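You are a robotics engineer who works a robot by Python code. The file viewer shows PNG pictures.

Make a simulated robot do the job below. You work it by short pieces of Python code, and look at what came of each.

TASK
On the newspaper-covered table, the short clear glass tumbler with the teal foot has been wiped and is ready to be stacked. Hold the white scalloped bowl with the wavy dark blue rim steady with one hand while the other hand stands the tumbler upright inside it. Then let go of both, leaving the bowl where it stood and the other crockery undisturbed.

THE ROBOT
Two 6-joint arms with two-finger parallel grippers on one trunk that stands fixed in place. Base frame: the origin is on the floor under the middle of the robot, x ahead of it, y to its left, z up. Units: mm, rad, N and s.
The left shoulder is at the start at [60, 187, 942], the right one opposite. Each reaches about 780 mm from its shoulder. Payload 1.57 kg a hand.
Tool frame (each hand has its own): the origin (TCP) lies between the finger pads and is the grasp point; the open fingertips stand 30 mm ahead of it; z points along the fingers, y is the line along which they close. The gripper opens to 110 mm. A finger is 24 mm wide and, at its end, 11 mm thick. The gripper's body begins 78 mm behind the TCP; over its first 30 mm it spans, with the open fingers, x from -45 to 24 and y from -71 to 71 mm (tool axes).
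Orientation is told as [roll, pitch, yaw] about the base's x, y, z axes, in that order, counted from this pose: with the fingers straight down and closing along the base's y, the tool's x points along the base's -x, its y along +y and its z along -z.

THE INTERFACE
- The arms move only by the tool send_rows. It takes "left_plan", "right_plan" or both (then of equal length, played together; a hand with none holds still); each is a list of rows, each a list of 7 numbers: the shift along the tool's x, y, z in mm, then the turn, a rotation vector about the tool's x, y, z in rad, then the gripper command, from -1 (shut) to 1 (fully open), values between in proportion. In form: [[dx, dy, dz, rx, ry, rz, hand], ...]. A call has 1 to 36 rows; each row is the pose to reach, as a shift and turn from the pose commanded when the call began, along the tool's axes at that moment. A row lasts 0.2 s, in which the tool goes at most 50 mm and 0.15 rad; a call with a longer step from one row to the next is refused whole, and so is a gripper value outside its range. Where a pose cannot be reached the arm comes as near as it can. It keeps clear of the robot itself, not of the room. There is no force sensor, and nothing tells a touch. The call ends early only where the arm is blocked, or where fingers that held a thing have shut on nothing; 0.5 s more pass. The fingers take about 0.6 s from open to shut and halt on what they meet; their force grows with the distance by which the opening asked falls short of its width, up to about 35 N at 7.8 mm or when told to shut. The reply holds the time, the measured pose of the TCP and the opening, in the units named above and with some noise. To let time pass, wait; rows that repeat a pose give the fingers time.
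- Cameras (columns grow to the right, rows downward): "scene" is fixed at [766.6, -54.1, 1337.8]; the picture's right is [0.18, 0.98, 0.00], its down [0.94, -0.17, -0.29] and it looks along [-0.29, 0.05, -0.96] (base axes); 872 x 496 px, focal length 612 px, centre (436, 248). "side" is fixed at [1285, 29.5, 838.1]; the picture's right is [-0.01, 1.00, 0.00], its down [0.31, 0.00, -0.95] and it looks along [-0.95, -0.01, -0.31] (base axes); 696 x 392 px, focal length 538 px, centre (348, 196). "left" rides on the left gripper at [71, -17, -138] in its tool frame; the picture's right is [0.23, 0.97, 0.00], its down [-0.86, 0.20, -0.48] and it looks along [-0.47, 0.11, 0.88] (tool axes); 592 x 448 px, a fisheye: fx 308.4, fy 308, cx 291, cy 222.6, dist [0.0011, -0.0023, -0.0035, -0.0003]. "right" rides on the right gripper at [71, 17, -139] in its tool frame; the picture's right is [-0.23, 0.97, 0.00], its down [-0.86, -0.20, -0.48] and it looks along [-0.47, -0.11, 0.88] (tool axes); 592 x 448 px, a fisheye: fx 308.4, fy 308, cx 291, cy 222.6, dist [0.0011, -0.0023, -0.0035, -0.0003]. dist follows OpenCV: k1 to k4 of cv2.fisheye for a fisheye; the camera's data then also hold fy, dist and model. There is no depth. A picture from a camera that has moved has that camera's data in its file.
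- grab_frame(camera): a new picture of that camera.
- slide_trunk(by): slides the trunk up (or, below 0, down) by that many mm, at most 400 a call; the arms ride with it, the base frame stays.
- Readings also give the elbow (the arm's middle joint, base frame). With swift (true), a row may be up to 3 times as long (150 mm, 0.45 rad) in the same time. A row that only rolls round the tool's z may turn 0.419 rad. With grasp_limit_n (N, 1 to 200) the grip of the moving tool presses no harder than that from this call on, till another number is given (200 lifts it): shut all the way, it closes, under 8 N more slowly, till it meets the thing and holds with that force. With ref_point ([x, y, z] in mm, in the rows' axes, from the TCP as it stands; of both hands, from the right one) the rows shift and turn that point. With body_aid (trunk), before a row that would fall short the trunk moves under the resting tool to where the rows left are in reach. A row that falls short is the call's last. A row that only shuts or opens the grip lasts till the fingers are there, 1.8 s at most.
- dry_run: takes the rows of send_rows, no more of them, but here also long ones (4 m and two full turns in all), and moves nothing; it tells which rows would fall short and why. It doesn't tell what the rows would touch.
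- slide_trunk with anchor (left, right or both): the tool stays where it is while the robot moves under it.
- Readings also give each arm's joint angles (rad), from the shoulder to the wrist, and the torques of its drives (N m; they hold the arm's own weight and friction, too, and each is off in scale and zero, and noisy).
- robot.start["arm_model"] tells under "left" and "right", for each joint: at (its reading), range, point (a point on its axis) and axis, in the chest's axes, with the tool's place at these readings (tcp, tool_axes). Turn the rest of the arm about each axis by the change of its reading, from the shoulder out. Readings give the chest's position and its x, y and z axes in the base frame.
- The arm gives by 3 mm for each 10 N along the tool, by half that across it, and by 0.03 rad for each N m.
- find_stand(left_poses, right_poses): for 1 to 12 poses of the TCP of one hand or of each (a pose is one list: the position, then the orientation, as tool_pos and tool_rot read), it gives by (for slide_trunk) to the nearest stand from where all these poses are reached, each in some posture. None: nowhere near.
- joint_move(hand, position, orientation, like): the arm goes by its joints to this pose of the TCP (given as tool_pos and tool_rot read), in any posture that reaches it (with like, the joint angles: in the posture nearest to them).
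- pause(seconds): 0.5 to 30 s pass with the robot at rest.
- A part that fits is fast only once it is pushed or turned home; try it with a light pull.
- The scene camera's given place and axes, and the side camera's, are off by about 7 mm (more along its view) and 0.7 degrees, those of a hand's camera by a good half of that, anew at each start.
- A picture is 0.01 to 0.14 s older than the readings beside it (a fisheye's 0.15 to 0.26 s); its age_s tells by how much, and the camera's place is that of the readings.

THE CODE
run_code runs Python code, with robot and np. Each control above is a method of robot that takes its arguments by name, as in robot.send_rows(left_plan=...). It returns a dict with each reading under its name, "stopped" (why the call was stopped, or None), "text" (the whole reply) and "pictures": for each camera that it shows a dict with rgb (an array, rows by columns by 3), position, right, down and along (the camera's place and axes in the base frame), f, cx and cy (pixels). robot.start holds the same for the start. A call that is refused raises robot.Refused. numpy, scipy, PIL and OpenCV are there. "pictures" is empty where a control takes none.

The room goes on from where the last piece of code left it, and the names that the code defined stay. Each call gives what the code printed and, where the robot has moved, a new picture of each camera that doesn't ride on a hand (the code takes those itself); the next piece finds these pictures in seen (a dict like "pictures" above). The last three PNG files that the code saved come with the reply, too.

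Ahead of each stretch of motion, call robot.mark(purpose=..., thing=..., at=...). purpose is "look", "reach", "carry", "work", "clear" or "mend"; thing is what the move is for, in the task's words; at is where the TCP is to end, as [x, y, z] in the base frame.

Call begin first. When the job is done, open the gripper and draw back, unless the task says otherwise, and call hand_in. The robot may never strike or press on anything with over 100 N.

Request:
begin()

```text
The code runs in /workdir/runs/start0.
time: 0.0
left_tool_pos: [460.2, 207.8, 754.3]
left_tool_rot: [-0.001, 0.0, -0.003]
left_gripper_width: 110.1
left_joint angles: [0.049, 0.646, 0.0, 1.709, 0.0, 0.785, -0.049]
left_joint torques: [0.88, -11.77, 0.67, -1.73, 0.12, 0.02, 0.12]
left_elbow: [257.0, 198.3, 1149.4]
right_tool_pos: [388.6, -120.0, 738.9]
right_tool_rot: [-0.001, -0.001, 0.0]
right_gripper_width: 110.0
right_joint angles: [-0.202, 0.517, 0.0, 2.051, 0.0, 0.574, 0.202]
right_joint torques: [0.64, -9.51, -0.04, -3.37, 0.08, 0.17, -0.04]
right_elbow: [229.2, -154.4, 1176.2]
trunk travel left (down, up): [-470.0, 520.0]
chest position: [0.8, 1.0, 944.9]
chest axes: [[1.0, -0.0002, -0.0007], [0.0002, 1.0, -0.0001], [0.0007, 0.0001, 1.0]]
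at 0 s; pictures: scene, side
```

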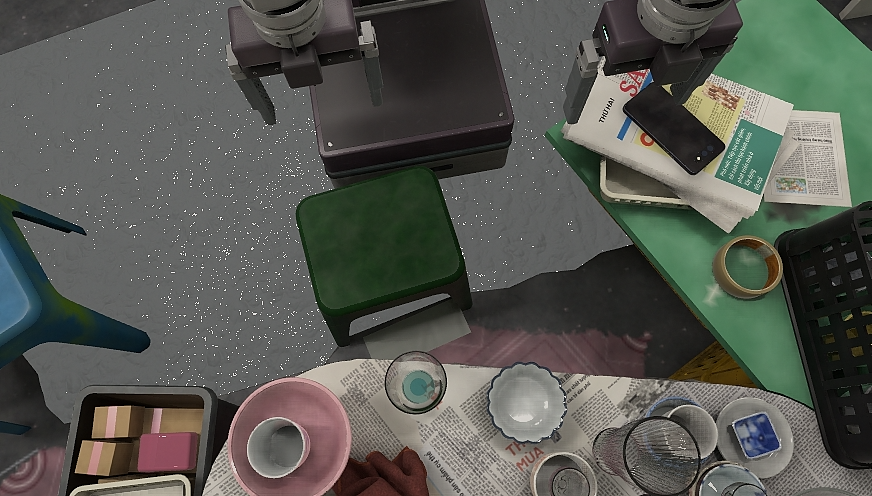

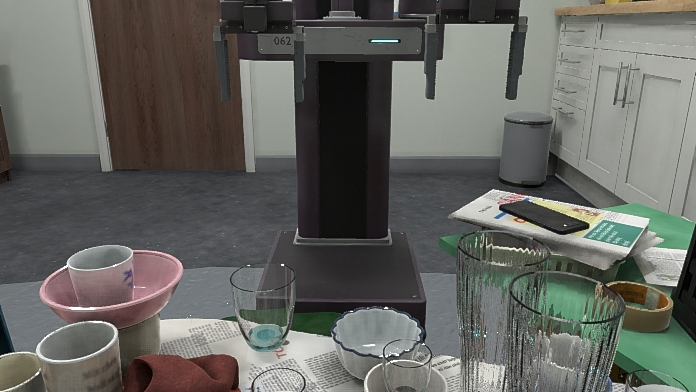

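```python
from PIL import Image
import cv2
S=robot.start
print(S.keys())
for k,v in S.items():
    if k not in('pictures','text'): print(k,v)
for c,p in S['pictures'].items():
    print(c,{k:v for k,v in p.items() if k!='rgb'})
def crop(p,box,s,name):
    im=Image.fromarray(p['rgb']).crop(box)
    im=im.resize((int(im.width*s),int(im.height*s)),Image.LANCZOS); im.save(name)
crop(S['pictures']['scene'],(340,320,660,496),4,'a.png')
crop(S['pictures']['side'],(200,230,480,392),4.5,'b.png')
```

```text
dict_keys(['stopped', 'text', 'time', 'left_tool_pos', 'left_tool_rot', 'left_gripper_width', 'left_joint angles', 'left_joint torques', 'left_elbow', 'right_tool_pos', 'right_tool_rot', 'right_gripper_width', 'right_joint angles', 'right_joint torques', 'right_elbow', 'trunk travel left (down, up)', 'chest position', 'chest axes', 'pictures', 'arm_model'])
stopped None
time 0.0
left_tool_pos [460.2, 207.8, 754.3]
left_tool_rot [-0.001, 0.0, -0.003]
left_gripper_width 110.1
left_joint angles [0.049, 0.646, 0.0, 1.709, 0.0, 0.785, -0.049]
left_joint torques [0.88, -11.77, 0.67, -1.73, 0.12, 0.02, 0.12]
left_elbow [257.0, 198.3, 1149.4]
right_tool_pos [388.6, -120.0, 738.9]
right_tool_rot [-0.001, -0.001, 0.0]
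right_gripper_width 110.0
right_joint angles [-0.202, 0.517, 0.0, 2.051, 0.0, 0.574, 0.202]
right_joint torques [0.64, -9.51, -0.04, -3.37, 0.08, 0.17, -0.04]
right_elbow [229.2, -154.4, 1176.2]
trunk travel left (down, up) [-470.0, 520.0]
chest position [0.8, 1.0, 944.9]
chest axes [[1.0, -0.0002, -0.0007], [0.0002, 1.0, -0.0001], [0.0007, 0.0001, 1.0]]
arm_model {'left': {'at': [0.04852, 0.6463, 0.0, 1.70833, -0.00017, 0.78627, -0.04869], 'range': [[-2.25147, 2.25147], [-0.31416, 2.70526], [0.0, 0.0], [0.03491, 2.56563], [-2.86234, 2.86234], [-0.95993, 2.00713], [-3.00197, 3.00197]], 'point': [[59.4, 187.3, -101.7], [59.3, 187.2, -1.7], [110.8, 189.7, 66.8], [257.6, 196.9, 206.4], [338.1, 200.8, 173.4], [459.1, 206.6, 52.8], [459.2, 206.7, -17.2]], 'axis': [[-0.0007, -0.0001, 1.0], [-0.0485, 0.9988, 0.0001], [0.0, 0.0, 0.0], [-0.0485, 0.9988, 0.0001], [-0.7079, -0.0344, 0.7054], [-0.0484, 0.9988, 0.0002], [-0.0015, -0.0002, 1.0]], 'slides': [False, False, False, False, False, False, False], 'tcp': [459.5, 206.7, -190.2], 'tool_axes': [[-1.0, 0.0002, -0.0015], [0.0002, 1.0, 0.0002], [0.0015, 0.0002, -1.0]]}, 'right': {'at': [-0.20176, 0.51679, 0.0, 2.05129, -0.00017, 0.57352, 0.20193], 'range': [[-2.25147, 2.25147], [-0.31416, 2.70526], [0.0, 0.0], [0.03491, 2.56563], [-2.86234, 2.86234], [-0.95993, 2.00713], [-3.00197, 3.00197]], 'point': [[59.4, -187.5, -101.7], [59.3, -187.5, -1.7], [100.8, -179.0, 72.8], [225.9, -153.4, 230.3], [296.1, -139.1, 180.9], [387.1, -120.5, 37.4], [387.1, -120.4, -32.6]], 'axis': [[0.0007, 0.0001, -1.0], [-0.2004, 0.9797, 0.0], [0.0, 0.0, 0.0], [-0.2004, 0.9797, 0.0], [0.5322, 0.1088, -0.8396], [-0.2005, 0.9797, -0.0001], [0.0007, 0.0001, -1.0]], 'slides': [False, False, False, False, False, False, False], 'tcp': [387.3, -120.4, -205.6], 'tool_axes':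 [[-1.0, 0.0001, -0.0007], [0.0001, 1.0, 0.0001], [0.0007, 0.0001, -1.0]]}}
scene {'position': array([ 766.6,  -54.1, 1337.8]), 'right': array([0.1826, 0.9832, 0.    ]), 'down': array([ 0.9405, -0.1746, -0.2916]), 'along': array([-0.2867,  0.0532, -0.9565]), 'f': 612.1, 'cx': 436.0, 'cy': 248.0, 'age_s': 0.019}
right {'position': array([ 316.7, -105.4,  879.7]), 'right': array([ 2.279e-01,  9.737e-01, -1.000e-04]), 'down': array([ 0.8555, -0.2002,  0.4775]), 'along': array([ 0.4649, -0.1089, -0.8786]), 'f': 308.4, 'cx': 291.0, 'cy': 222.6, 'fy': 308.0, 'dist': array([ 0.0011, -0.0023, -0.0035, -0.0003]), 'model': 'fisheye', 'age_s': 0.216}
left {'position': array([389.3, 191.3, 893.6]), 'right': array([-2.267e-01,  9.739e-01,  6.000e-04]), 'down': array([0.8559, 0.199 , 0.4774]), 'along': array([ 0.4648,  0.1087, -0.8787]), 'f': 308.4, 'cx': 291.0, 'cy': 222.6, 'fy': 308.0, 'dist': array([ 0.0011, -0.0023, -0.0035, -0.0003]), 'model': 'fisheye', 'age_s': 0.196}
side {'position': array([1285. ,   29.5,  838.1]), 'right': array([-0.0087,  1.    ,  0.    ]), 'down': array([ 0.3142,  0.0027, -0.9494]), 'along': array([-0.9493, -0.0082, -0.3142]), 'f': 538.5, 'cx': 348.0, 'cy': 196.0, 'age_s': 0.025}
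at 0 s; pictures: a.png, b.png
```

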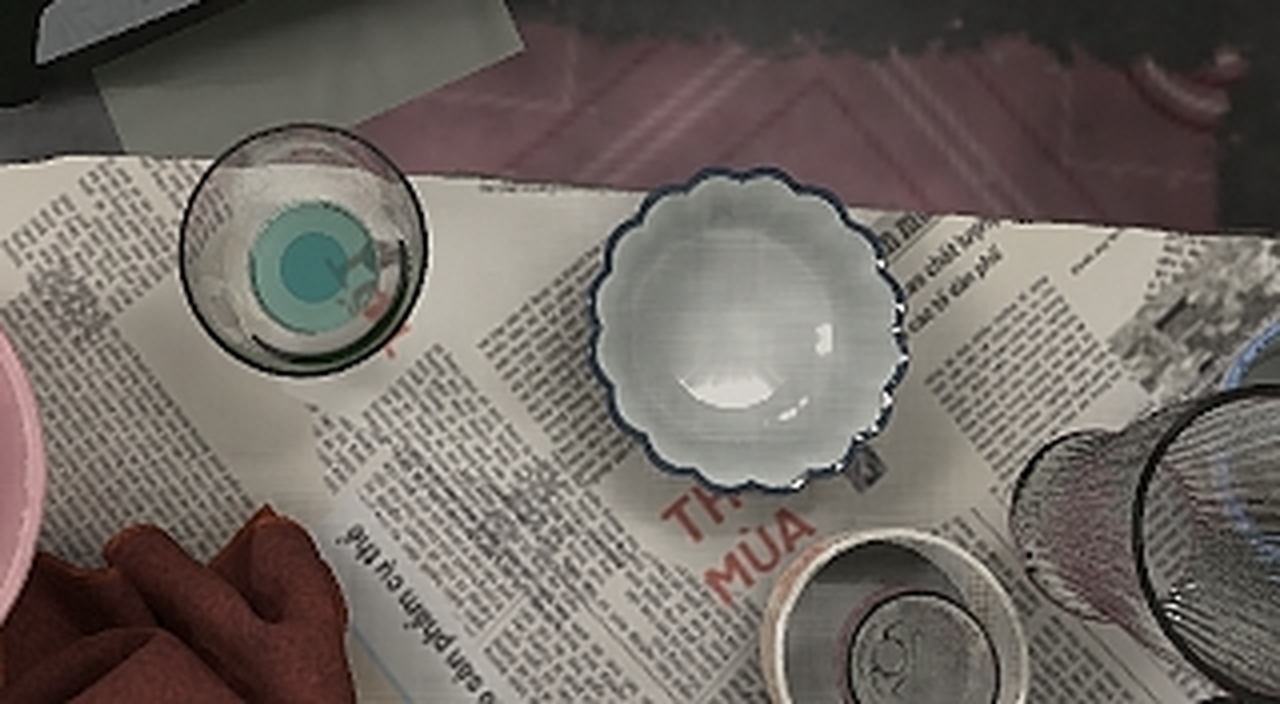

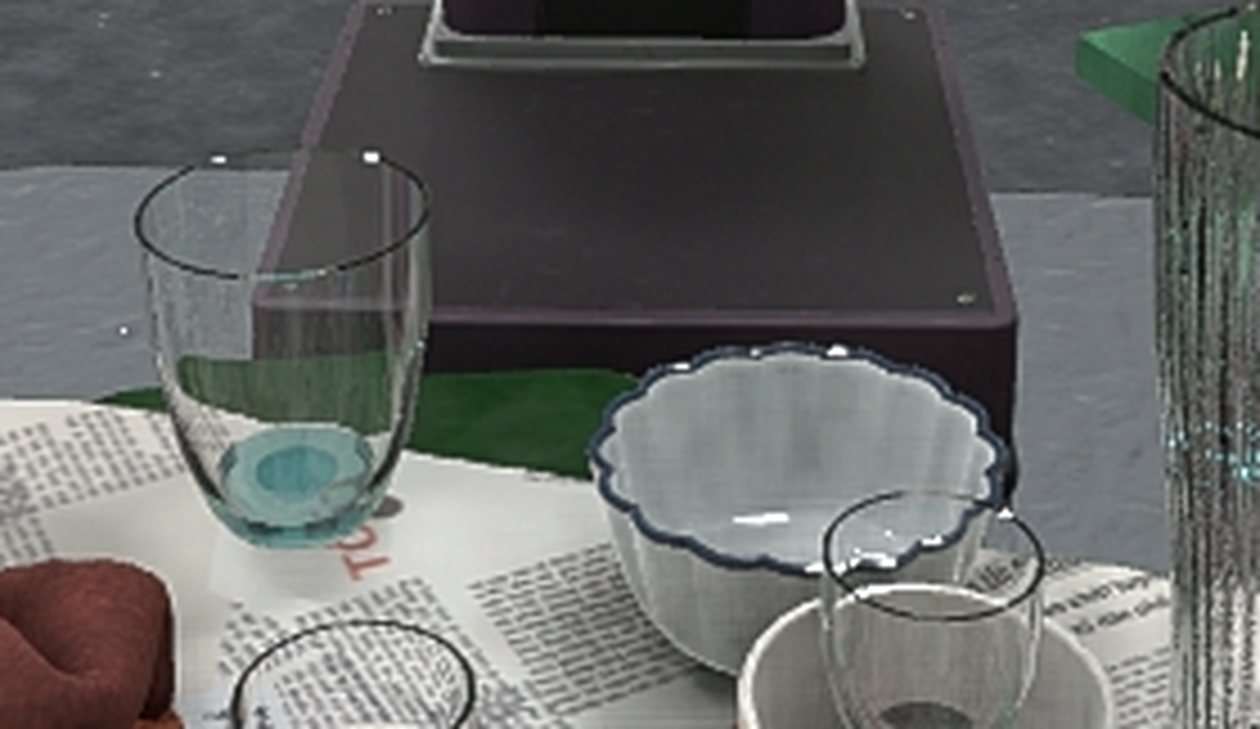

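```python
P0=S['pictures']
def ray(p,u,v):
    if p.get('model')=='fisheye':
        K=np.array([[p['f'],0,p['cx']],[0,p['fy'],p['cy']],[0,0,1.]])
        x,y=cv2.fisheye.undistortPoints(np.array([[[u,v]]],float),K,np.array(p['dist']))[0,0]
    else:
        x=(u-p['cx'])/p['f'];y=(v-p['cy'])/p['f']
    d=x*np.array(p['right'])+y*np.array(p['down'])+np.array(p['along'])
    return np.array(p['position'],float),d/np.linalg.norm(d)
def proj(p,X):
    X=np.atleast_2d(X)-np.array(p['position'])
    x=X@np.array(p['right']);y=X@np.array(p['down']);z=X@np.array(p['along'])
    if p.get('model')=='fisheye':
        r=np.hypot(x,y);th=np.arctan2(r,z);k=p['dist']
        td=th*(1+k[0]*th**2+k[1]*th**4+k[2]*th**6+k[3]*th**8)
        return np.c_[p['cx']+p['f']*td*x/r,p['cy']+p['fy']*td*y/r]
    return np.c_[p['cx']+p['f']*x/z,p['cy']+p['f']*y/z]
def tri(*rs):
    A=np.zeros((3,3));b=np.zeros(3)
    for o,d in rs:
        M=np.eye(3)-np.outer(d,d);A+=M;b+=M@o
    X=np.linalg.solve(A,b)
    return X,[round(np.linalg.norm(np.cross(X-o,d)),1) for o,d in rs]
def atz(p,u,v,z):
    o,d=ray(p,u,v);return o+d*(z-o[2])/d[2]
sc,sd=P0['scene'],P0['side']
a=lambda u,v:ray(sc,340+u/4,320+v/4)
b=lambda u,v:ray(sd,200+u/4.5,230+v/4.5)
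print('tumbler rim',tri(a(303,250),b(283,212)))
print('tumbler foot',tri(a(314,267),b(296,470)))
print('bowl rim',tri(a(748,330),b(798,458)))
for c in('left','right'): crop(P0[c],(0,0,592,448),2,c+'.png')
```

```text
tumbler rim (array([700.38238213, -72.94380307, 541.76959842]), [np.float64(5.1), np.float64(5.1)])
tumbler foot (array([700.29256009, -72.40602828, 462.37801781]), [np.float64(6.0), np.float64(6.0)])
bowl rim (array([748.85914348,  65.34498424, 498.40976631]), [np.float64(7.0), np.float64(7.0)])
at 0 s; pictures: left.png, right.png
```

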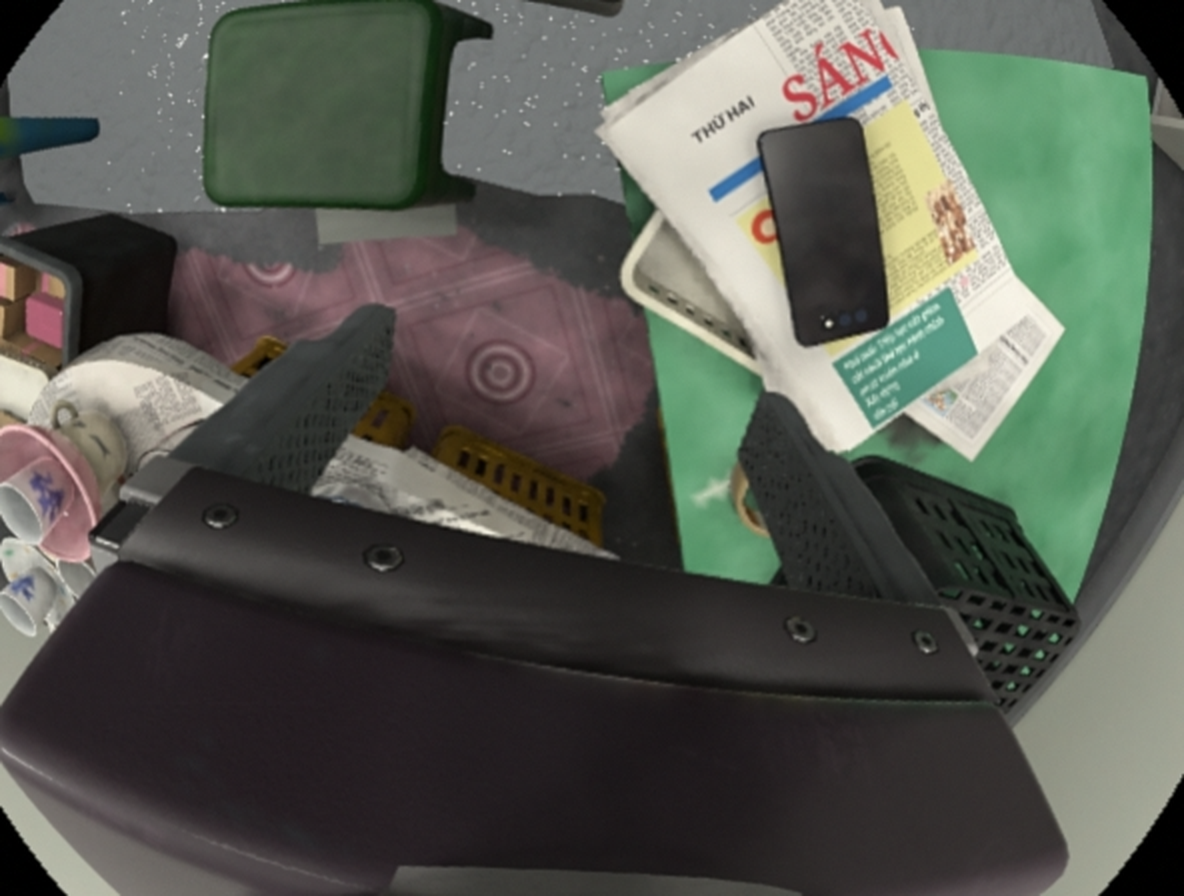

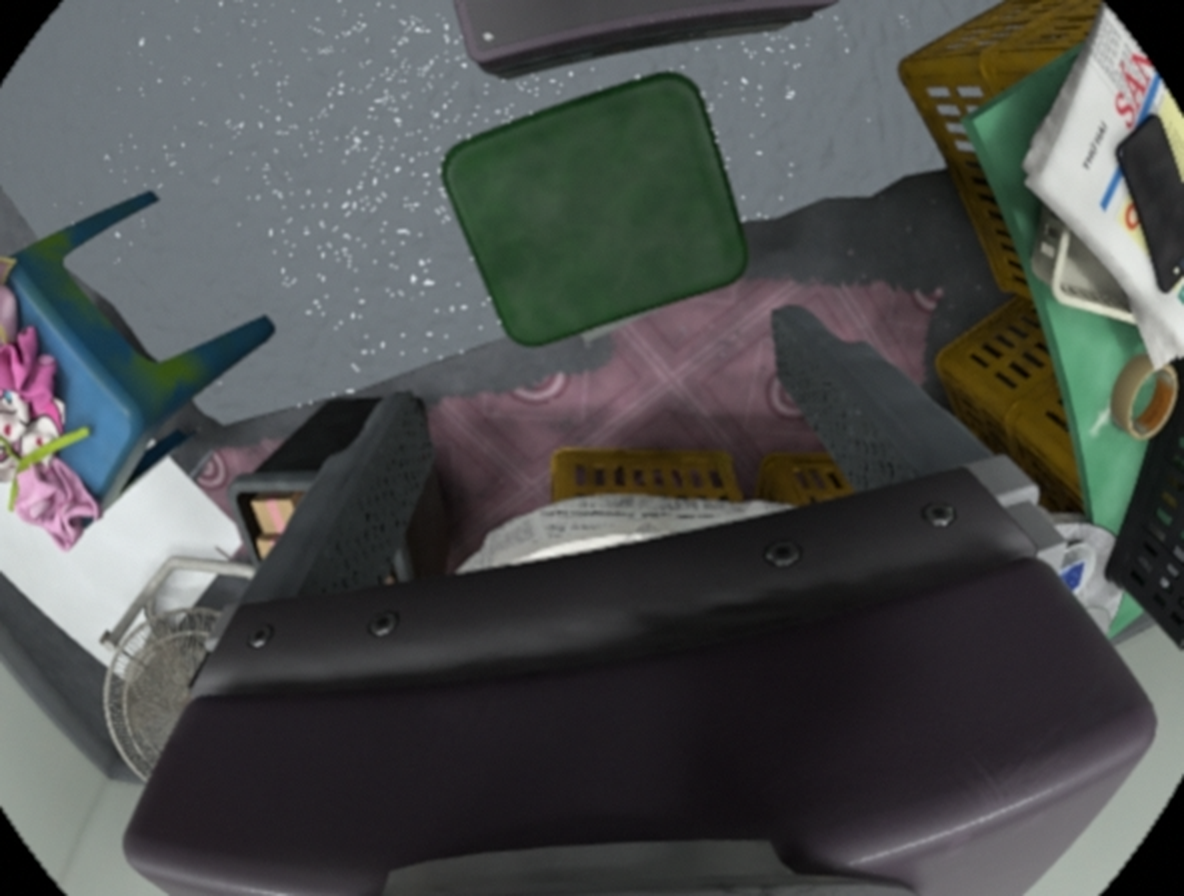

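```python
print('green corner',tri(ray(sc,546,133),ray(sd,440,238)))
print('news corner',tri(ray(sc,562,131),ray(sd,449,215),ray(P0['left'],597/2,130/2)))
print('tape',tri(ray(sc,750,265),ray(sd,637,296)))
print('phone',tri(ray(sc,674,128),ray(sd,544,216),ray(P0['left'],823/2,230/2)))
print('tall glass1',tri(ray(sc,661,455),ray(sd,503,247)))
print('cup in pink',tri(ray(sc,276,447),ray(sd,100,258)))
print('pink',tri(ray(sc,290,440),ray(sd,112,279)))
print('small glass',tri(ray(sc,571,487),ray(sd,407.5,353)))
crop(sc,(200,0,420,140),5,'a.png');crop(sc,(540,0,760,140),5,'b.png');crop(sd,(190,0,550,120),4,'c.png')
for h in('left','right'):
    t=np.array(S[h+'_tool_pos'])
    for s in(-1,1):
        X=t+[0,s*55,-30];print(h,s,proj(sc,X),proj(sd,X),proj(P0[h],X)*2)
```

```text
green corner (array([339.63921471, 200.97075783, 443.05627422]), [np.float64(5.4), np.float64(5.4)])
news corner (array([378.27956413, 204.07993489, 507.45537271]), [np.float64(9.5), np.float64(4.8), np.float64(6.2)])
tape (array([615.70084489, 432.49652707, 473.84263578]), [np.float64(7.6), np.float64(7.6)])
phone (array([402.42902985, 364.22163925, 512.07956228]), [np.float64(11.5), np.float64(2.0), np.float64(9.9)])
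tall glass1 (array([830.53843137, 173.9140076 , 640.68143886]), [np.float64(6.6), np.float64(6.6)])
cup in pink (array([ 747.44713802, -243.52182136,  587.52561311]), [np.float64(3.6), np.float64(3.6)])
pink (array([ 742.27663519, -234.55039113,  559.41359096]), [np.float64(5.3), np.float64(5.3)])
small glass (array([856.07100859,  88.14693607, 544.26389597]), [np.float64(7.3), np.float64(7.3)])
left -1 [[567.65285526 118.20228617]] [[433.9225027   96.70812595]] [[402.26222404 352.21299654]]
left 1 [[662.2701013  102.30040524]] [[506.53593016  96.7942805 ]] [[751.56463265 426.47231913]]
right -1 [[272.51573081 116.60414565]] [[229.41423237  99.81863519]] [[420.05416209 425.95336264]]
right 1 [[367.19101848 101.11491245]] [[295.67734329  99.90064471]] [[766.73383841 352.07793374]]
at 0 s; pictures: a.png, b.png, c.png
```

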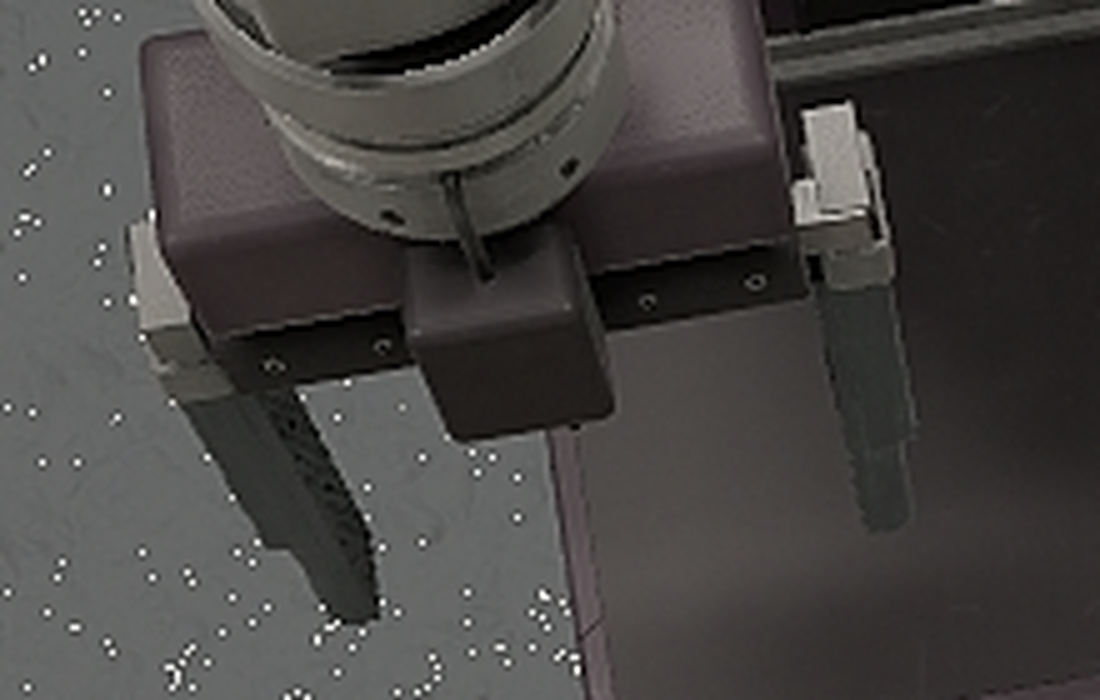

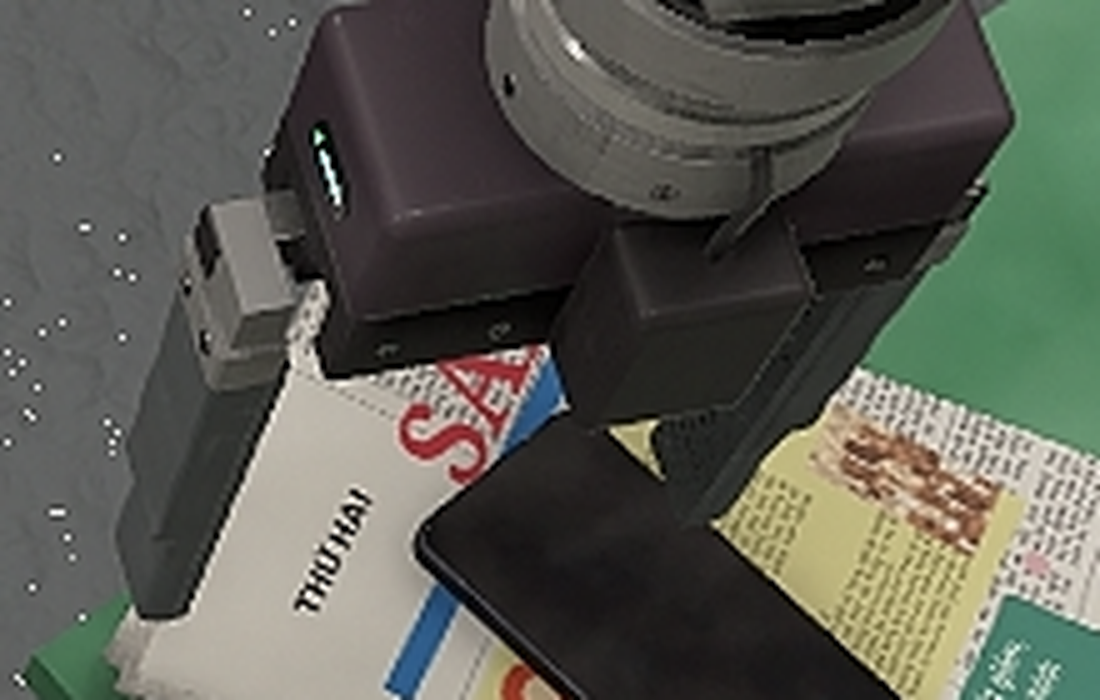

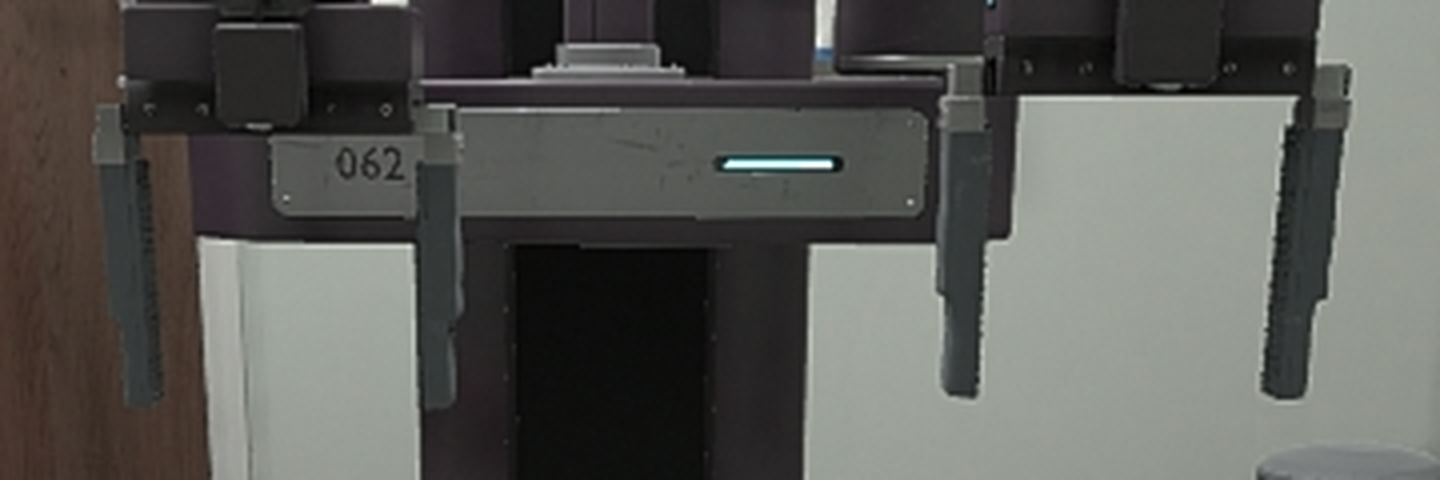

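```python
from scipy.spatial.transform import Rotation as Ro, Slerp
from scipy.optimize import least_squares
R0=np.diag([-1.,1,-1])
def Rof(rpy): return Ro.from_euler('xyz',rpy).as_matrix()@R0
def rpyof(R): return Ro.from_matrix(R@R0.T).as_euler('xyz')
def adj(p,v):
    q=dict(p);R=Ro.from_rotvec(v[3:6]).as_matrix()
    q['position']=np.array(p['position'])+v[:3]
    for k in('right','down','along'): q[k]=R@np.array(p[k])
    return q
tips={}
for h in('left','right'):
    for s in(-1,1): tips[h,s]=np.array(S[h+'_tool_pos'])+Rof(S[h+'_tool_rot'])@[0,s*60.5,30]
known=[('scene',tips['right',-1],(271.6,123)),('scene',tips['right',1],(377.2,104.4)),('scene',tips['left',-1],(572.4,121.5)),
('side',tips['right',-1],(225.75,101.5)),('side',tips['right',1],(300,101.7)),('side',tips['left',-1],(430.25,99)),('side',tips['left',1],(511,99.25))]
A_=lambda u,v:(340+u/4,320+v/4);B_=lambda u,v:(200+u/4.5,230+v/4.5)
feats={'trim':{'scene':A_(303,250),'side':B_(283,210)},'tfoot':{'scene':A_(314,267),'side':B_(296,470)},'brim':{'scene':A_(748,330),'side':B_(798,452)},
'gc':{'scene':(546,133),'side':(440,238),'left':(603/2,73/2),'right':(965/2,117/2)},
'nc':{'scene':(562,131),'side':(449,215),'left':(597/2,130/2),'right':(1024/2,176/2)},
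'phone':{'scene':(674,128),'side':(544,216),'left':(823/2,230/2)},
'tall':{'scene':(661,455),'side':(503,246)},'cup':{'scene':(276,447),'side':(100,258)},'sg':{'scene':(571,487),'side':(407.5,353)}}
cams=['scene','side','left','right'];fn=list(feats)
X0=[tri(*[ray(P0[c],*uv) for c,uv in feats[f].items()])[0] for f in fn]
def res(v):
    C={c:adj(P0[c],v[6*i:6*i+6]) for i,c in enumerate(cams)};r=[]
    for i,c in enumerate(cams):
        k=1 if i<2 else .55
        r+=list(v[6*i:6*i+3]/(6*k))+list(v[6*i+3:6*i+6]/(.009*k))
    for c,X,uv in known: r+=list((proj(C[c],X)[0]-uv)/1.0)
    for j,f in enumerate(fn):
        for c,uv in feats[f].items(): r+=list((proj(C[c],v[24+3*j:27+3*j])[0]-uv)/1.0)
    return np.array(r)
o=least_squares(res,np.r_[np.zeros(24),np.ravel(X0)],x_scale='jac')
np.set_printoptions(precision=3,suppress=True,linewidth=150)
print(o.x[:24].reshape(4,6),o.cost)
for j,f in enumerate(fn): print(f,o.x[24+3*j:27+3*j])
vsc,vsd=o.x[:6],o.x[6:12]
SC,SD=adj(sc,vsc),adj(sd,vsd)
# top view at table height
def top(p,z,name):
    xs=np.arange(250,950,.7);ys=np.arange(-400,600,.7)
    XX,YY=np.meshgrid(xs,ys,indexing='ij');uv=proj(p,np.c_[XX.ravel(),YY.ravel(),np.full(XX.size,z)])-.5
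    im=cv2.remap(p['rgb'],uv[:,0].reshape(XX.shape).astype('f4'),uv[:,1].reshape(XX.shape).astype('f4'),cv2.INTER_CUBIC)
    for x in range(300,950,100):
        i=int((x-250)/.7);cv2.line(im,(0,i),(im.shape[1],i),(255,255,0),1);cv2.putText(im,str(x),(2,i-3),0,.5,(255,255,0))
    for y in range(-300,600,100):
        i=int((y+400)/.7);cv2.line(im,(i,0),(i,im.shape[0]),(255,255,0),1);cv2.putText(im,str(y),(i+2,14),0,.5,(255,255,0))
    Image.fromarray(im).save(name)
top(SC,452,'a.png')
```

```text
[[-10.99   -0.353  -5.583  -0.013  -0.002  -0.008]
 [ -4.845   2.881  -0.643   0.002   0.003   0.004]
 [ -4.508   1.721   5.483   0.002   0.003  -0.   ]
 [ -1.448   2.314   1.566   0.003   0.001   0.001]] 23.440823696450188
trim [690.248 -77.957 540.74 ]
tfoot [690.064 -77.934 460.007]
brim [740.252  60.002 498.657]
gc [333.9   196.3   443.083]
nc [373.848 201.267 508.491]
phone [398.116 360.699 513.271]
tall [823.009 168.797 640.313]
cup [ 735.24  -250.041  584.895]
sg [847.218  83.087 541.926]
at 0 s; pictures: a.png
```

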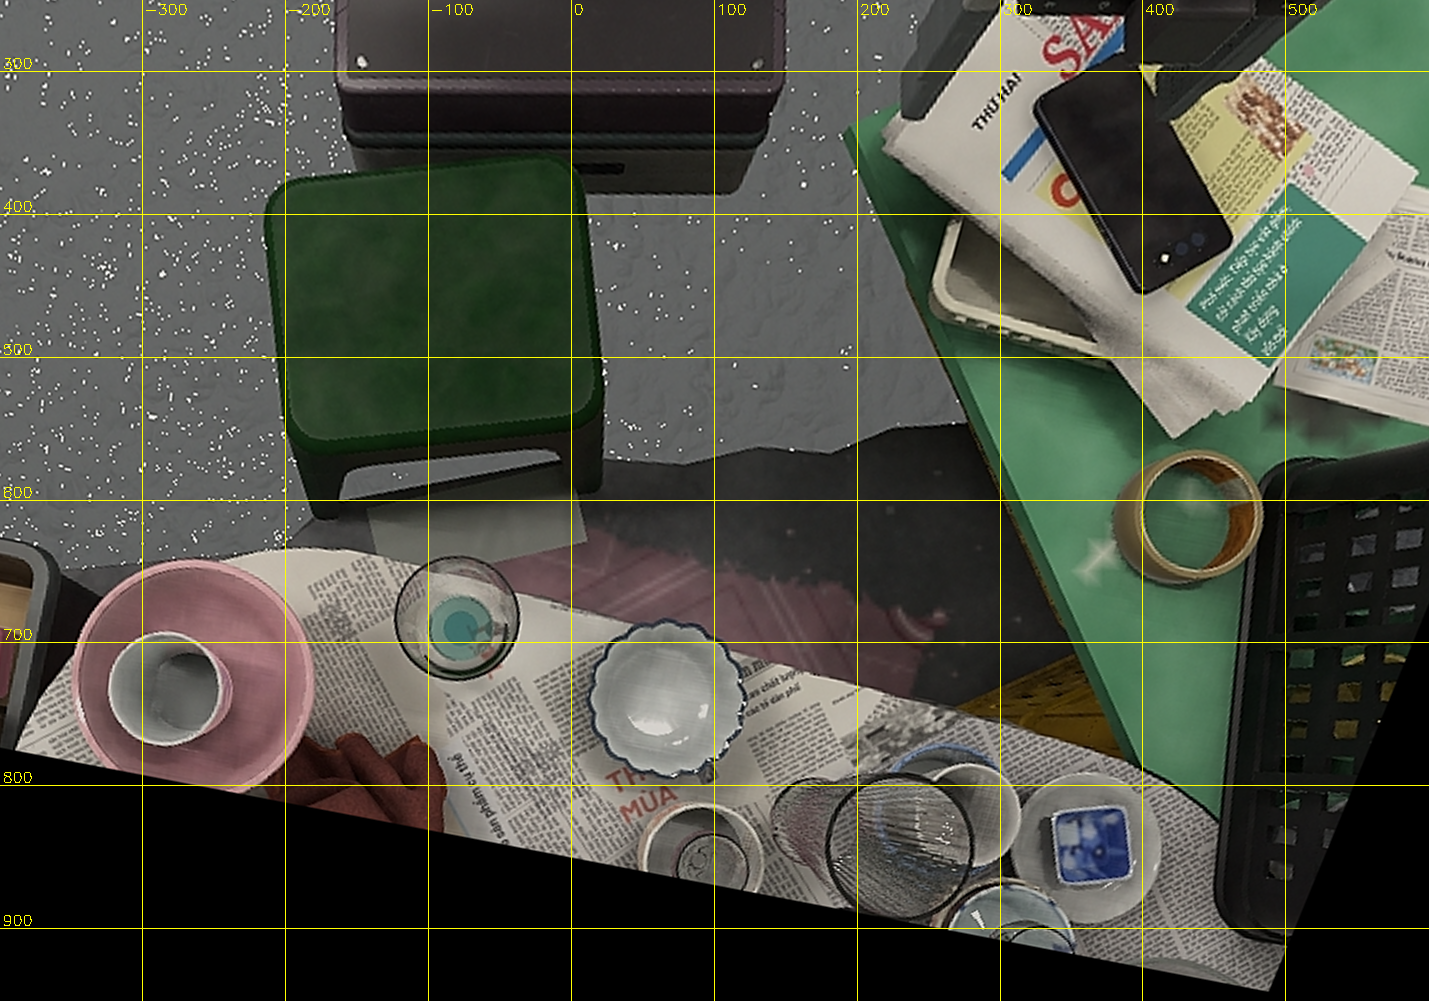

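```python
AM=S['arm_model']
def fk(h,q,chest):
    m=AM[h];R=np.eye(3);t=np.zeros(3);pts=[]
    for i in range(7):
        ax=np.array(m['axis'][i]);p=np.array(m['point'][i]);pts.append(R@p+t)
        Ri=Ro.from_rotvec(ax*(q[i]-m['at'][i])).as_matrix()
        t=t+R@(p-Ri@p);R=R@Ri
    return R@np.array(m['tcp'])+t+chest,R@np.array(m['tool_axes']).T,np.array(pts)+chest
def ik(h,p,R,chest,q0):
    idx=[0,1,3,4,5,6]
    def f(v):
        q=np.zeros(7);q[idx]=v;a,b,_=fk(h,q,chest)
        return np.r_[a-p,200*Ro.from_matrix(b@R.T).as_rotvec(),.05*(v-np.array(q0)[idx])]
    rg=np.array(AM[h]['range'])[idx]
    o=least_squares(f,np.clip(np.array(q0)[idx],rg[:,0]+1e-4,rg[:,1]-1e-4),bounds=(rg[:,0],rg[:,1]))
    q=np.zeros(7);q[idx]=o.x;return q,np.linalg.norm(o.fun[:6])
def Rside(az,dn): return Rof([0,-np.radians(90-dn),np.radians(az)])
def boxpts(x,y,z,st=8):
    g=[np.linspace(a,b,max(2,int((b-a)/st)+1)) for a,b in(x,y,z)]
    return np.array(np.meshgrid(*g)).reshape(3,-1).T
def handpts(h,w):
    s=1 if h=='right' else -1
    L=[boxpts((-30,30),(-60,60),(-135,-78)),boxpts((-55,-24),(-18,18),(-125,-78)),boxpts((24,95),(s*17-25,s*17+25),(-175,-125)),boxpts((-38,38),(-38,38),(-280,-135))]
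    for k in(-1,1):
        L+=[boxpts((-12,12),sorted((k*w/2,k*(w/2+11))),(-8,30),4),boxpts((-12,12),sorted((k*w/2,k*(w/2+16))),(-95,-8),4)]
    return np.vstack(L)
from scipy.spatial import cKDTree
def gap(pl,Rl,wl,pr,Rr,wr):
    A=handpts('left',wl)@Rl.T+pl;B=handpts('right',wr)@Rr.T+pr
    return cKDTree(A).query(B)[0].min()
print('tray corner',tri(ray(SC,603,195),ray(adj(P0['left'],o.x[12:18]),625/2,280/2),ray(adj(P0['right'],o.x[18:24]),1057/2,298/2)))
print('stool',tri(ray(SC,382,242),ray(adj(P0['left'],o.x[12:18]),325/2,105/2),ray(adj(P0['right'],o.x[18:24]),594/2,210/2)))
Bc=np.array([740.,60,476]);Tc=np.array([690.,-78,526])
ch0=np.array(S['chest position'])
for by in(-220,-260,-300):
  ch=ch0+[0,0,by]
  for azl,dl,azr,dr in((-30,12,40,25),(-35,12,38,25),(-35,12,35,28)):
    Rl=Rside(azl,dl);Rr=Rside(azr,dr)
    pl=Bc-10*Rl[:,2];pr=np.array([740,60,532])-8*Rr[:,2]
    ql,el=ik('left',pl,Rl,ch,[0,1.2,0,1.2,-.5,-.5,.5]);qr,er=ik('right',pr,Rr,ch,[0,1.2,0,1.2,0,-.5,0])
    print(by,azl,azr,dr,'L',ql,round(el,1),'R',qr,round(er,1),'gap',round(gap(pl,Rl,96,pr,Rr,100)))
```

```text
tray corner (array([472.484, 241.809, 496.085]), [np.float64(4.6), np.float64(4.1), np.float64(3.6)])
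stool (array([ 390.855, -103.818,  204.624]), [np.float64(2.2), np.float64(3.0), np.float64(4.2)])
-220 -30 40 25 L [-0.01   1.505  0.     0.989 -0.715 -0.823  0.416] 0.0 R [-0.196  1.371  0.     0.777 -1.392 -0.459  1.143] 0.0 gap 1
-220 -35 38 25 L [ 0.029  1.553  0.     0.868 -0.912 -0.83   0.563] 0.0 R [-0.21   1.35   0.     0.826 -1.289 -0.426  1.06 ] 0.0 gap 2
-220 -35 35 28 L [ 0.029  1.553  0.     0.868 -0.912 -0.83   0.563] 0.0 R [-0.235  1.32   0.     0.841 -1.368 -0.337  1.173] 0.0 gap 2
-260 -30 40 25 L [-0.01   1.369  0.     1.122 -0.717 -0.82   0.42 ] 0.0 R [-0.196  1.264  0.     0.844 -1.474 -0.454  1.234] 0.0 gap 1
-260 -35 38 25 L [ 0.029  1.409  0.     1.018 -0.907 -0.834  0.557] 0.0 R [-0.21   1.244  0.     0.888 -1.384 -0.416  1.163] 0.0 gap 2
-260 -35 35 28 L [ 0.029  1.409  0.     1.018 -0.907 -0.834  0.557] 0.0 R [-0.235  1.219  0.     0.891 -1.512 -0.331  1.325] 0.0 gap 2
-300 -30 40 25 L [-0.01   1.247  0.     1.215 -0.736 -0.798  0.447] 0.0 R [-0.196  1.175  0.     0.868 -1.606 -0.452  1.382] 0.0 gap 1
-300 -35 38 25 L [ 0.029  1.285  0.     1.119 -0.924 -0.82   0.582] 0.0 R [-0.21   1.155  0.     0.911 -1.533 -0.409  1.326] 0.0 gap 2
-300 -35 35 28 L [ 0.029  1.285  0.     1.119 -0.924 -0.82   0.582] 0.0 R [-0.235  1.136  0.     0.904 -1.719 -0.334  1.545] 0.0 gap 2
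at 0 s; pictures: none, as the robot has not moved
```

```python
ch=ch0+[0,0,-270]
HL=handpts('left',104);HR=handpts('right',100)
for azl,dl in((-35,12),(-42,12),(-48,15),(-42,6)):
  Rl=Rside(azl,dl);pl=Bc-12*Rl[:,2]
  ql,el=ik('left',pl,Rl,ch,[0,1.2,0,1.2,-.5,-.5,.5]);print('L',azl,dl,ql,round(el,1),fk('left',ql,ch)[2][5])
  A=HL@Rl.T+pl;T=cKDTree(A)
  for azr,dr in((38,25),(45,25),(50,20),(45,30),(40,33),(50,25),(55,15)):
    Rr=Rside(azr,dr);pr=np.array([740,60,532])-8*Rr[:,2]
    qr,er=ik('right',pr,Rr,ch,[0,1.2,0,1.2,0,-.5,0])
    d,i=T.query(HR@Rr.T+pr);j=d.argmin()
    print('   R',azr,dr,qr,round(er,1),'gap',round(d[j]),HL[i[j]],HR[j])
```

```text
L -35 12 [ 0.031  1.37   0.     1.062 -0.907 -0.839  0.553] 0.0 [535.644 203.044 528.934]
   R 38 25 [-0.21   1.22   0.     0.897 -1.416 -0.414  1.199] 0.0 gap 3 [-55. -18. -78.] [  0.     66.    -32.857]
   R 45 25 [-0.164  1.308  0.     0.704 -1.698 -0.561  1.427] 0.0 gap 7 [-55. -18. -78.] [  0.     66.    -28.714]
   R 50 20 [-0.124  1.419  0.     0.546 -1.652 -0.697  1.368] 0.0 gap 9 [-55. -18. -78.] [ -8.     66.    -20.429]
   R 45 30 [-0.175  1.337  0.     0.563 -2.028 -0.587  1.768] 0.0 gap 7 [-55. -18. -78.] [  0.     66.    -28.714]
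   R 40 33 [-0.211  1.276  0.     0.649 -2.146 -0.487  1.923] 0.0 gap 4 [-55. -18. -78.] [  8.     66.    -32.857]
   R 50 25 [-0.135  1.45   0.     0.399 -1.922 -0.707  1.652] 0.0 gap 9 [-55. -18. -78.] [ -4.     66.    -20.429]
   R 55 15 [-0.093  1.596  0.     0.248 -1.676 -0.817  1.435] 5.2 gap 11 [-55. -18. -78.] [-12.     66.    -12.143]
L -42 12 [ 0.078  1.455  0.     0.855 -1.171 -0.879  0.771] 0.0 [554.605 226.893 528.92 ]
   R 38 25 [-0.21   1.22   0.     0.897 -1.416 -0.414  1.199] 0.0 gap 7 [-55. -18. -78.] [  0.     66.    -28.714]
   R 45 25 [-0.164  1.308  0.     0.704 -1.698 -0.561  1.427] 0.0 gap 10 [-55. -18. -78.] [ -4.     66.    -20.429]
   R 50 20 [-0.124  1.419  0.     0.546 -1.652 -0.697  1.368] 0.0 gap 11 [-55. -18. -78.] [-12.     66.    -12.143]
   R 45 30 [-0.175  1.337  0.     0.563 -2.028 -0.587  1.768] 0.0 gap 10 [-55. -18. -78.] [ -4.     66.    -20.429]
   R 40 33 [-0.211  1.276  0.     0.649 -2.146 -0.487  1.923] 0.0 gap 8 [-55. -18. -78.] [  0.     66.    -24.571]
   R 50 25 [-0.135  1.45   0.     0.399 -1.922 -0.707  1.652] 0.0 gap 11 [-55. -18. -78.] [ -8.     66.    -12.143]
   R 55 15 [-0.093  1.596  0.     0.248 -1.676 -0.817  1.435] 5.2 gap 13 [-55. -18. -78.] [-12.  66.  -8.]
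L -48 15 [ 0.106  1.555  0.     0.567 -1.475 -0.904  1.073] 0.0 [575.16  243.062 541.887]
   R 38 25 [-0.21   1.22   0.     0.897 -1.416 -0.414  1.199] 0.0 gap 5 [-55. -18. -78.] [ -8.     66.    -20.429]
   R 45 25 [-0.164  1.308  0.     0.704 -1.698 -0.561  1.427] 0.0 gap 8 [-55. -18. -78.] [-12.     66.    -12.143]
   R 50 20 [-0.124  1.419  0.     0.546 -1.652 -0.697  1.368] 0.0 gap 10 [-55. -18. -78.] [-12.  66.  -8.]
   R 45 30 [-0.175  1.337  0.     0.563 -2.028 -0.587  1.768] 0.0 gap 8 [-55.  -9. -78.] [-12.  66.  -8.]
   R 40 33 [-0.211  1.276  0.     0.649 -2.146 -0.487  1.923] 0.0 gap 6 [-55. -18. -78.] [ -4.     66.    -20.429]
   R 50 25 [-0.135  1.45   0.     0.399 -1.922 -0.707  1.652] 0.0 gap 9 [-55. -18. -78.] [-12.  66.  -8.]
   R 55 15 [-0.093  1.596  0.     0.248 -1.676 -0.817  1.435] 5.2 gap 11 [-44.667   9.    -78.   ] [-12.  61.  30.]
L -42 6 [ 0.083  1.537  0.     0.782 -1.083 -0.96   0.71 ] 1.0 [552.097 229.235 503.379]
   R 38 25 [-0.21   1.22   0.     0.897 -1.416 -0.414  1.199] 0.0 gap 13 [-55. -18. -78.] [  8.     66.    -24.571]
   R 45 25 [-0.164  1.308  0.     0.704 -1.698 -0.561  1.427] 0.0 gap 17 [-55. -18. -78.] [  4.     66.    -16.286]
   R 50 20 [-0.124  1.419  0.     0.546 -1.652 -0.697  1.368] 0.0 gap 18 [-55. -18. -78.] [-4. 66. -8.]
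   R 45 30 [-0.175  1.337  0.     0.563 -2.028 -0.587  1.768] 0.0 gap 17 [-55. -18. -78.] [  4.     66.    -16.286]
   R 40 33 [-0.211  1.276  0.     0.649 -2.146 -0.487  1.923] 0.0 gap 15 [-55. -18. -78.] [  8.     66.    -20.429]
   R 50 25 [-0.135  1.45   0.     0.399 -1.922 -0.707  1.652] 0.0 gap 18 [-55. -18. -78.] [ 0. 66. -8.]
   R 55 15 [-0.093  1.596  0.     0.248 -1.676 -0.817  1.435] 5.2 gap 20 [-55.  18. -78.] [-12.  61.  30.]
at 0 s; pictures: none, as the robot has not moved
```

```python
def handpts(h,w):
    s=1 if h=='right' else -1
    L=[boxpts((-30,30),(-60,60),(-135,-78)),boxpts((-46,-24),(-18,18),(-125,-78)),boxpts((24,95),(s*17-25,s*17+25),(-175,-125)),boxpts((-38,38),(-38,38),(-280,-135))]
    for k in(-1,1):
        L+=[boxpts((-12,12),sorted((k*w/2,k*(w/2+11))),(-8,30),4),boxpts((-12,12),sorted((k*w/2,k*(w/2+16))),(-95,-8),4)]
    return np.vstack(L)
BY=-270
RL=Rside(-40,10);RR1=Rside(18,25);RR2=Rside(42,25)
print('final gap',gap(Bc-15*RL[:,2],RL,100,np.array([740,60,532])-8*RR2[:,2],RR2,96))
print(ik('left',Bc-15*RL[:,2],RL,ch0+[0,0,BY],[0,1.2,0,1.2,-.5,-.5,.5]))
preL=Bc-95*RL[:,2]+[0,0,45];preR=Tc-95*RR1[:,2]+[0,0,15]
cmd={h:(np.array(S[h+'_tool_pos']),Rof(S[h+'_tool_rot'])) for h in('left','right')}
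def rows(h,poses,g):
    p0,Rc=cmd[h];g=np.broadcast_to(g,len(poses))
    return [[*map(float,Rc.T@(p-p0)),*map(float,Ro.from_matrix(Rc.T@R).as_rotvec()),float(k)] for (p,R),k in zip(poses,g)]
def ease(n): return (1-np.cos(np.pi*np.arange(1,n+1)/n))/2
N=18;path={}
for h,p,R in(('left',preL,RL),('right',preR,RR1)):
    q1,e=ik(h,p-[0,0,BY],R,ch0,[0,1.,0,1.4,-.5,-.5,.5]);q0=np.array(S[h+'_joint angles']);print(h,p,q1,e,fk(h,q1,ch0+[0,0,BY])[2][[3,5]])
    path[h]=[fk(h,q0+(q1-q0)*s,ch0)[:2] for s in ease(N)];path[h][-1]=(p-[0,0,BY],R)
for l,r in zip(path['left'],path['right']): print(l[0].round(),r[0].round(),round(gap(*l,110,*r,110)))
lp,rp=rows('left',path['left'],1),rows('right',path['right'],1)
print(robot.dry_run(left_plan=lp,right_plan=rp)['text'])
```

```text
final gap 16.298089919352485
(array([ 0.072,  1.439,  0.   ,  0.934, -1.057, -0.906,  0.663]), np.float64(3.2964298816902305e-05))
left [668.331 120.137 537.497] [ 0.175  1.049  0.     1.481 -1.087 -0.96   0.548] 17.658101838525408 [[320.271 234.316 786.834]
 [489.423 264.207 600.342]]
right [ 608.115 -104.606  581.149] [-0.041  0.606  0.     2.041 -0.407 -0.666  0.209] 2.068003037138828e-05 [[ 250.015 -178.76   889.106]
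 [ 398.672 -172.737  683.819]]
[464. 210. 754.] [ 390. -120.  739.] 193
[473. 215. 752.] [ 397. -121.  739.] 199
[489. 224. 749.] [ 408. -122.  738.] 207
[510. 234. 746.] [ 423. -124.  738.] 217
[536. 244. 745.] [ 441. -126.  740.] 228
[566. 251. 746.] [ 462. -127.  743.] 237
[596. 255. 749.] [ 483. -128.  748.] 242
[625. 252. 755.] [ 505. -128.  755.] 242
[651. 244. 763.] [ 527. -127.  765.] 236
[671. 229. 772.] [ 546. -125.  776.] 226
[685. 211. 780.] [ 563. -122.  789.] 208
[692. 190. 788.] [ 577. -119.  803.] 185
[693. 170. 795.] [ 588. -115.  815.] 160
[690. 152. 800.] [ 596. -112.  827.] 138
[685. 137. 804.] [ 602. -109.  837.] 120
[679. 126. 807.] [ 605. -107.  845.] 106
[675. 120. 809.] [ 607. -105.  850.] 97
[668. 120. 807.] [ 608. -105.  851.] 94
left hand would fall short: row 18 (row 18: joint 5 at its end (1 is at the shoulder); short by 7.0 mm and 0.087 rad; another posture of the arm reaches the last pose; with body_aid the robot looks for a place from which the rows are in reach)
at 0 s; pictures: scene, side
```

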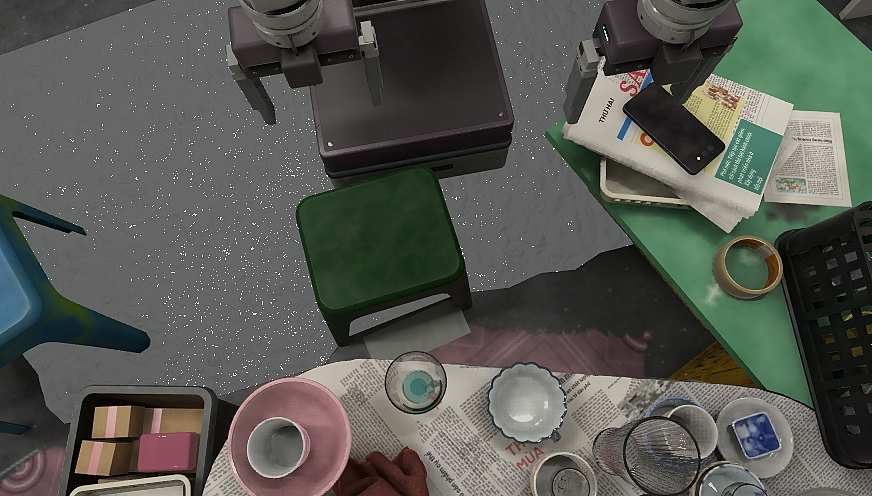

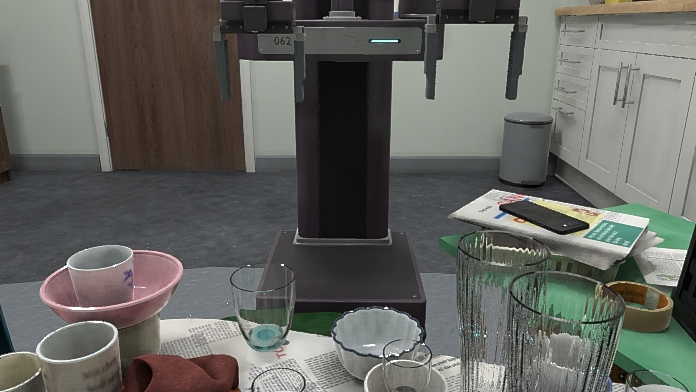

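```python
BY=-290
RLp=Rside(-33,17)
preL=Bc-100*RLp[:,2]+[0,0,25]
for h,p,R in(('left',preL,RLp),('right',preR,RR1)):
    q1,e=ik(h,p-[0,0,BY],R,ch0,[0,1.,0,1.4,-.5,-.5,.5]);q0=np.array(S[h+'_joint angles']);print(h,p,q1,e,fk(h,q1,ch0+[0,0,BY])[2][[3,5]])
    path[h]=[fk(h,q0+(q1-q0)*s,ch0)[:2] for s in ease(N)];path[h][-1]=(p-[0,0,BY],R)
A=handpts('left',110)@RLp.T+preL
print('to tray corner',np.linalg.norm(A-[472,242,500],axis=1).min(),'lowest over x<500',A[A[:,0]<500][:,2].min())
print(ik('left',Bc-15*RL[:,2],RL,ch0+[0,0,BY],[0,1.2,0,1.2,-.5,-.5,.5]))
for z in(532,600): print(ik('right',np.array([740,60,z])-8*RR2[:,2],RR2,ch0+[0,0,BY],[0,1.2,0,1.2,-.5,-.5,.5]))
lp,rp=rows('left',path['left'],1),rows('right',path['right'],1)
print(robot.dry_run(left_plan=lp,right_plan=rp)['text'])
```

```text
left [659.798 112.084 530.237] [ 0.124  0.927  0.     1.667 -0.917 -0.888  0.448] 1.0904062169660539e-05 [[306.542 218.959 798.272]
 [464.863 238.624 601.21 ]]
right [ 608.115 -104.606  581.149] [-0.041  0.55   0.     2.035 -0.442 -0.609  0.252] 1.935918889442491e-05 [[ 237.561 -179.266  879.471]
 [ 398.673 -172.735  683.822]]
to tray corner 34.47492954238679 lowest over x<500 483.2439743641958
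(array([ 0.072,  1.373,  0.   ,  0.993, -1.061, -0.903,  0.67 ]), np.float64(2.9458294745170146e-05))
(array([-0.183,  1.219,  0.   ,  0.815, -1.641, -0.495,  1.397]), np.float64(0.00014991517381687594))
(array([-0.183,  1.104,  0.   ,  0.781, -1.902, -0.525,  1.696]), np.float64(0.00017923317550648464))
every row is in reach
at 0 s; pictures: scene, side
```

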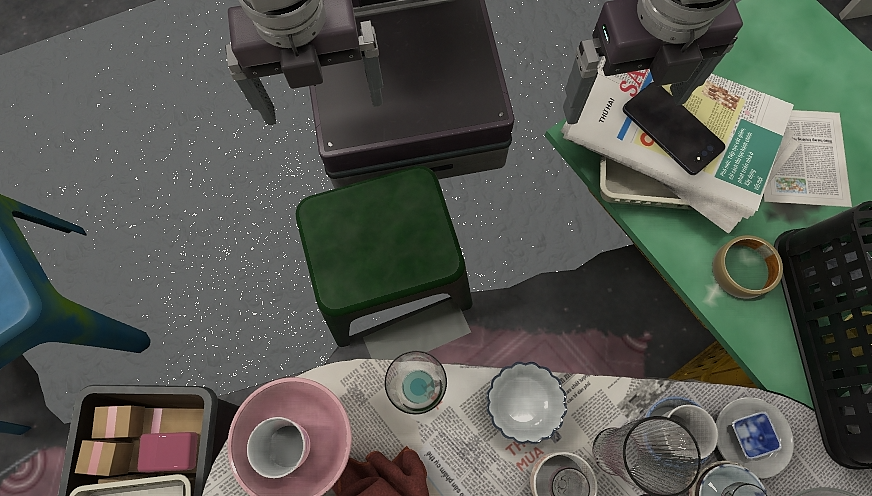

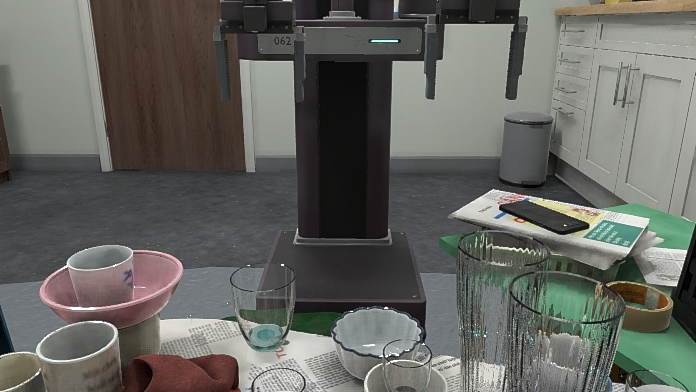

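```python
preL=Bc-90*RLp[:,2]+[0,0,38]
h,p,R='left',preL,RLp
q1,e=ik(h,p-[0,0,BY],R,ch0,[0,1.,0,1.4,-.5,-.5,.5]);q0=np.array(S[h+'_joint angles']);print(p,q1,e)
path[h]=[fk(h,q0+(q1-q0)*s,ch0)[:2] for s in ease(N)];path[h][-1]=(p-[0,0,BY],R)
lp,rp=rows('left',path['left'],1),rows('right',path['right'],1)
t=robot.dry_run(left_plan=lp,right_plan=rp)['text'];print(t)
assert 'every row' in t
robot.mark(purpose='reach',thing='white scalloped bowl (left hand) and glass tumbler (right hand)',at=[float(v) for v in preL-[0,0,BY]])
r1=robot.send_rows(left_plan=lp,right_plan=rp);print(r1['text'])
for h in cmd: cmd[h]=path[h][-1];print(cmd[h][0],rpyof(cmd[h][1]))
def grab(): return {c:robot.grab_frame(camera=c)['pictures'][c] for c in cams}
P1=grab()
for c in('left','right'): crop(P1[c],(0,0,592,448),2,c+'.png')
```

```text
[667.818 106.876 540.313] [ 0.109  0.916  0.     1.632 -0.931 -0.854  0.489] 1.1594697403385578e-05
every row is in reach
time: 4.8
left_tool_pos: [668.8, 105.7, 831.7]
left_tool_rot: [0.015, -1.271, -0.585]
left_gripper_width: 110.1
left_joint angles: [0.108, 0.911, 0.0, 1.639, -0.922, -0.85, 0.478]
left_joint torques: [0.83, -13.98, 0.72, -2.12, 0.58, -1.19, 0.15]
left_elbow: [303.4, 213.9, 1091.0]
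right_tool_pos: [606.4, -106.3, 870.8]
right_tool_rot: [-0.001, -1.134, 0.317]
right_gripper_width: 110.0
right_joint angles: [-0.038, 0.548, 0.0, 2.046, -0.445, -0.618, 0.251]
right_joint torques: [0.07, -11.44, -0.19, -4.62, 0.28, -0.9, -0.02]
right_elbow: [236.5, -181.1, 1168.3]
left joints allow a turn about the tool's z of: [3.491, -2.443]
right joints allow a turn about the tool's z of: [2.618, -3.142]
trunk travel left (down, up): [-470.0, 520.0]
chest position: [0.9, 1.0, 944.9]
chest axes: [[1.0, 0.0, -0.0009], [0.0, 1.0, -0.0001], [0.0009, 0.0001, 1.0]]
[667.818 106.876 830.313] [-0.    -1.274 -0.576]
[ 608.115 -104.606  871.149] [ 0.    -1.134  0.314]
at 5 s; pictures: scene, side, left.png, right.png
```

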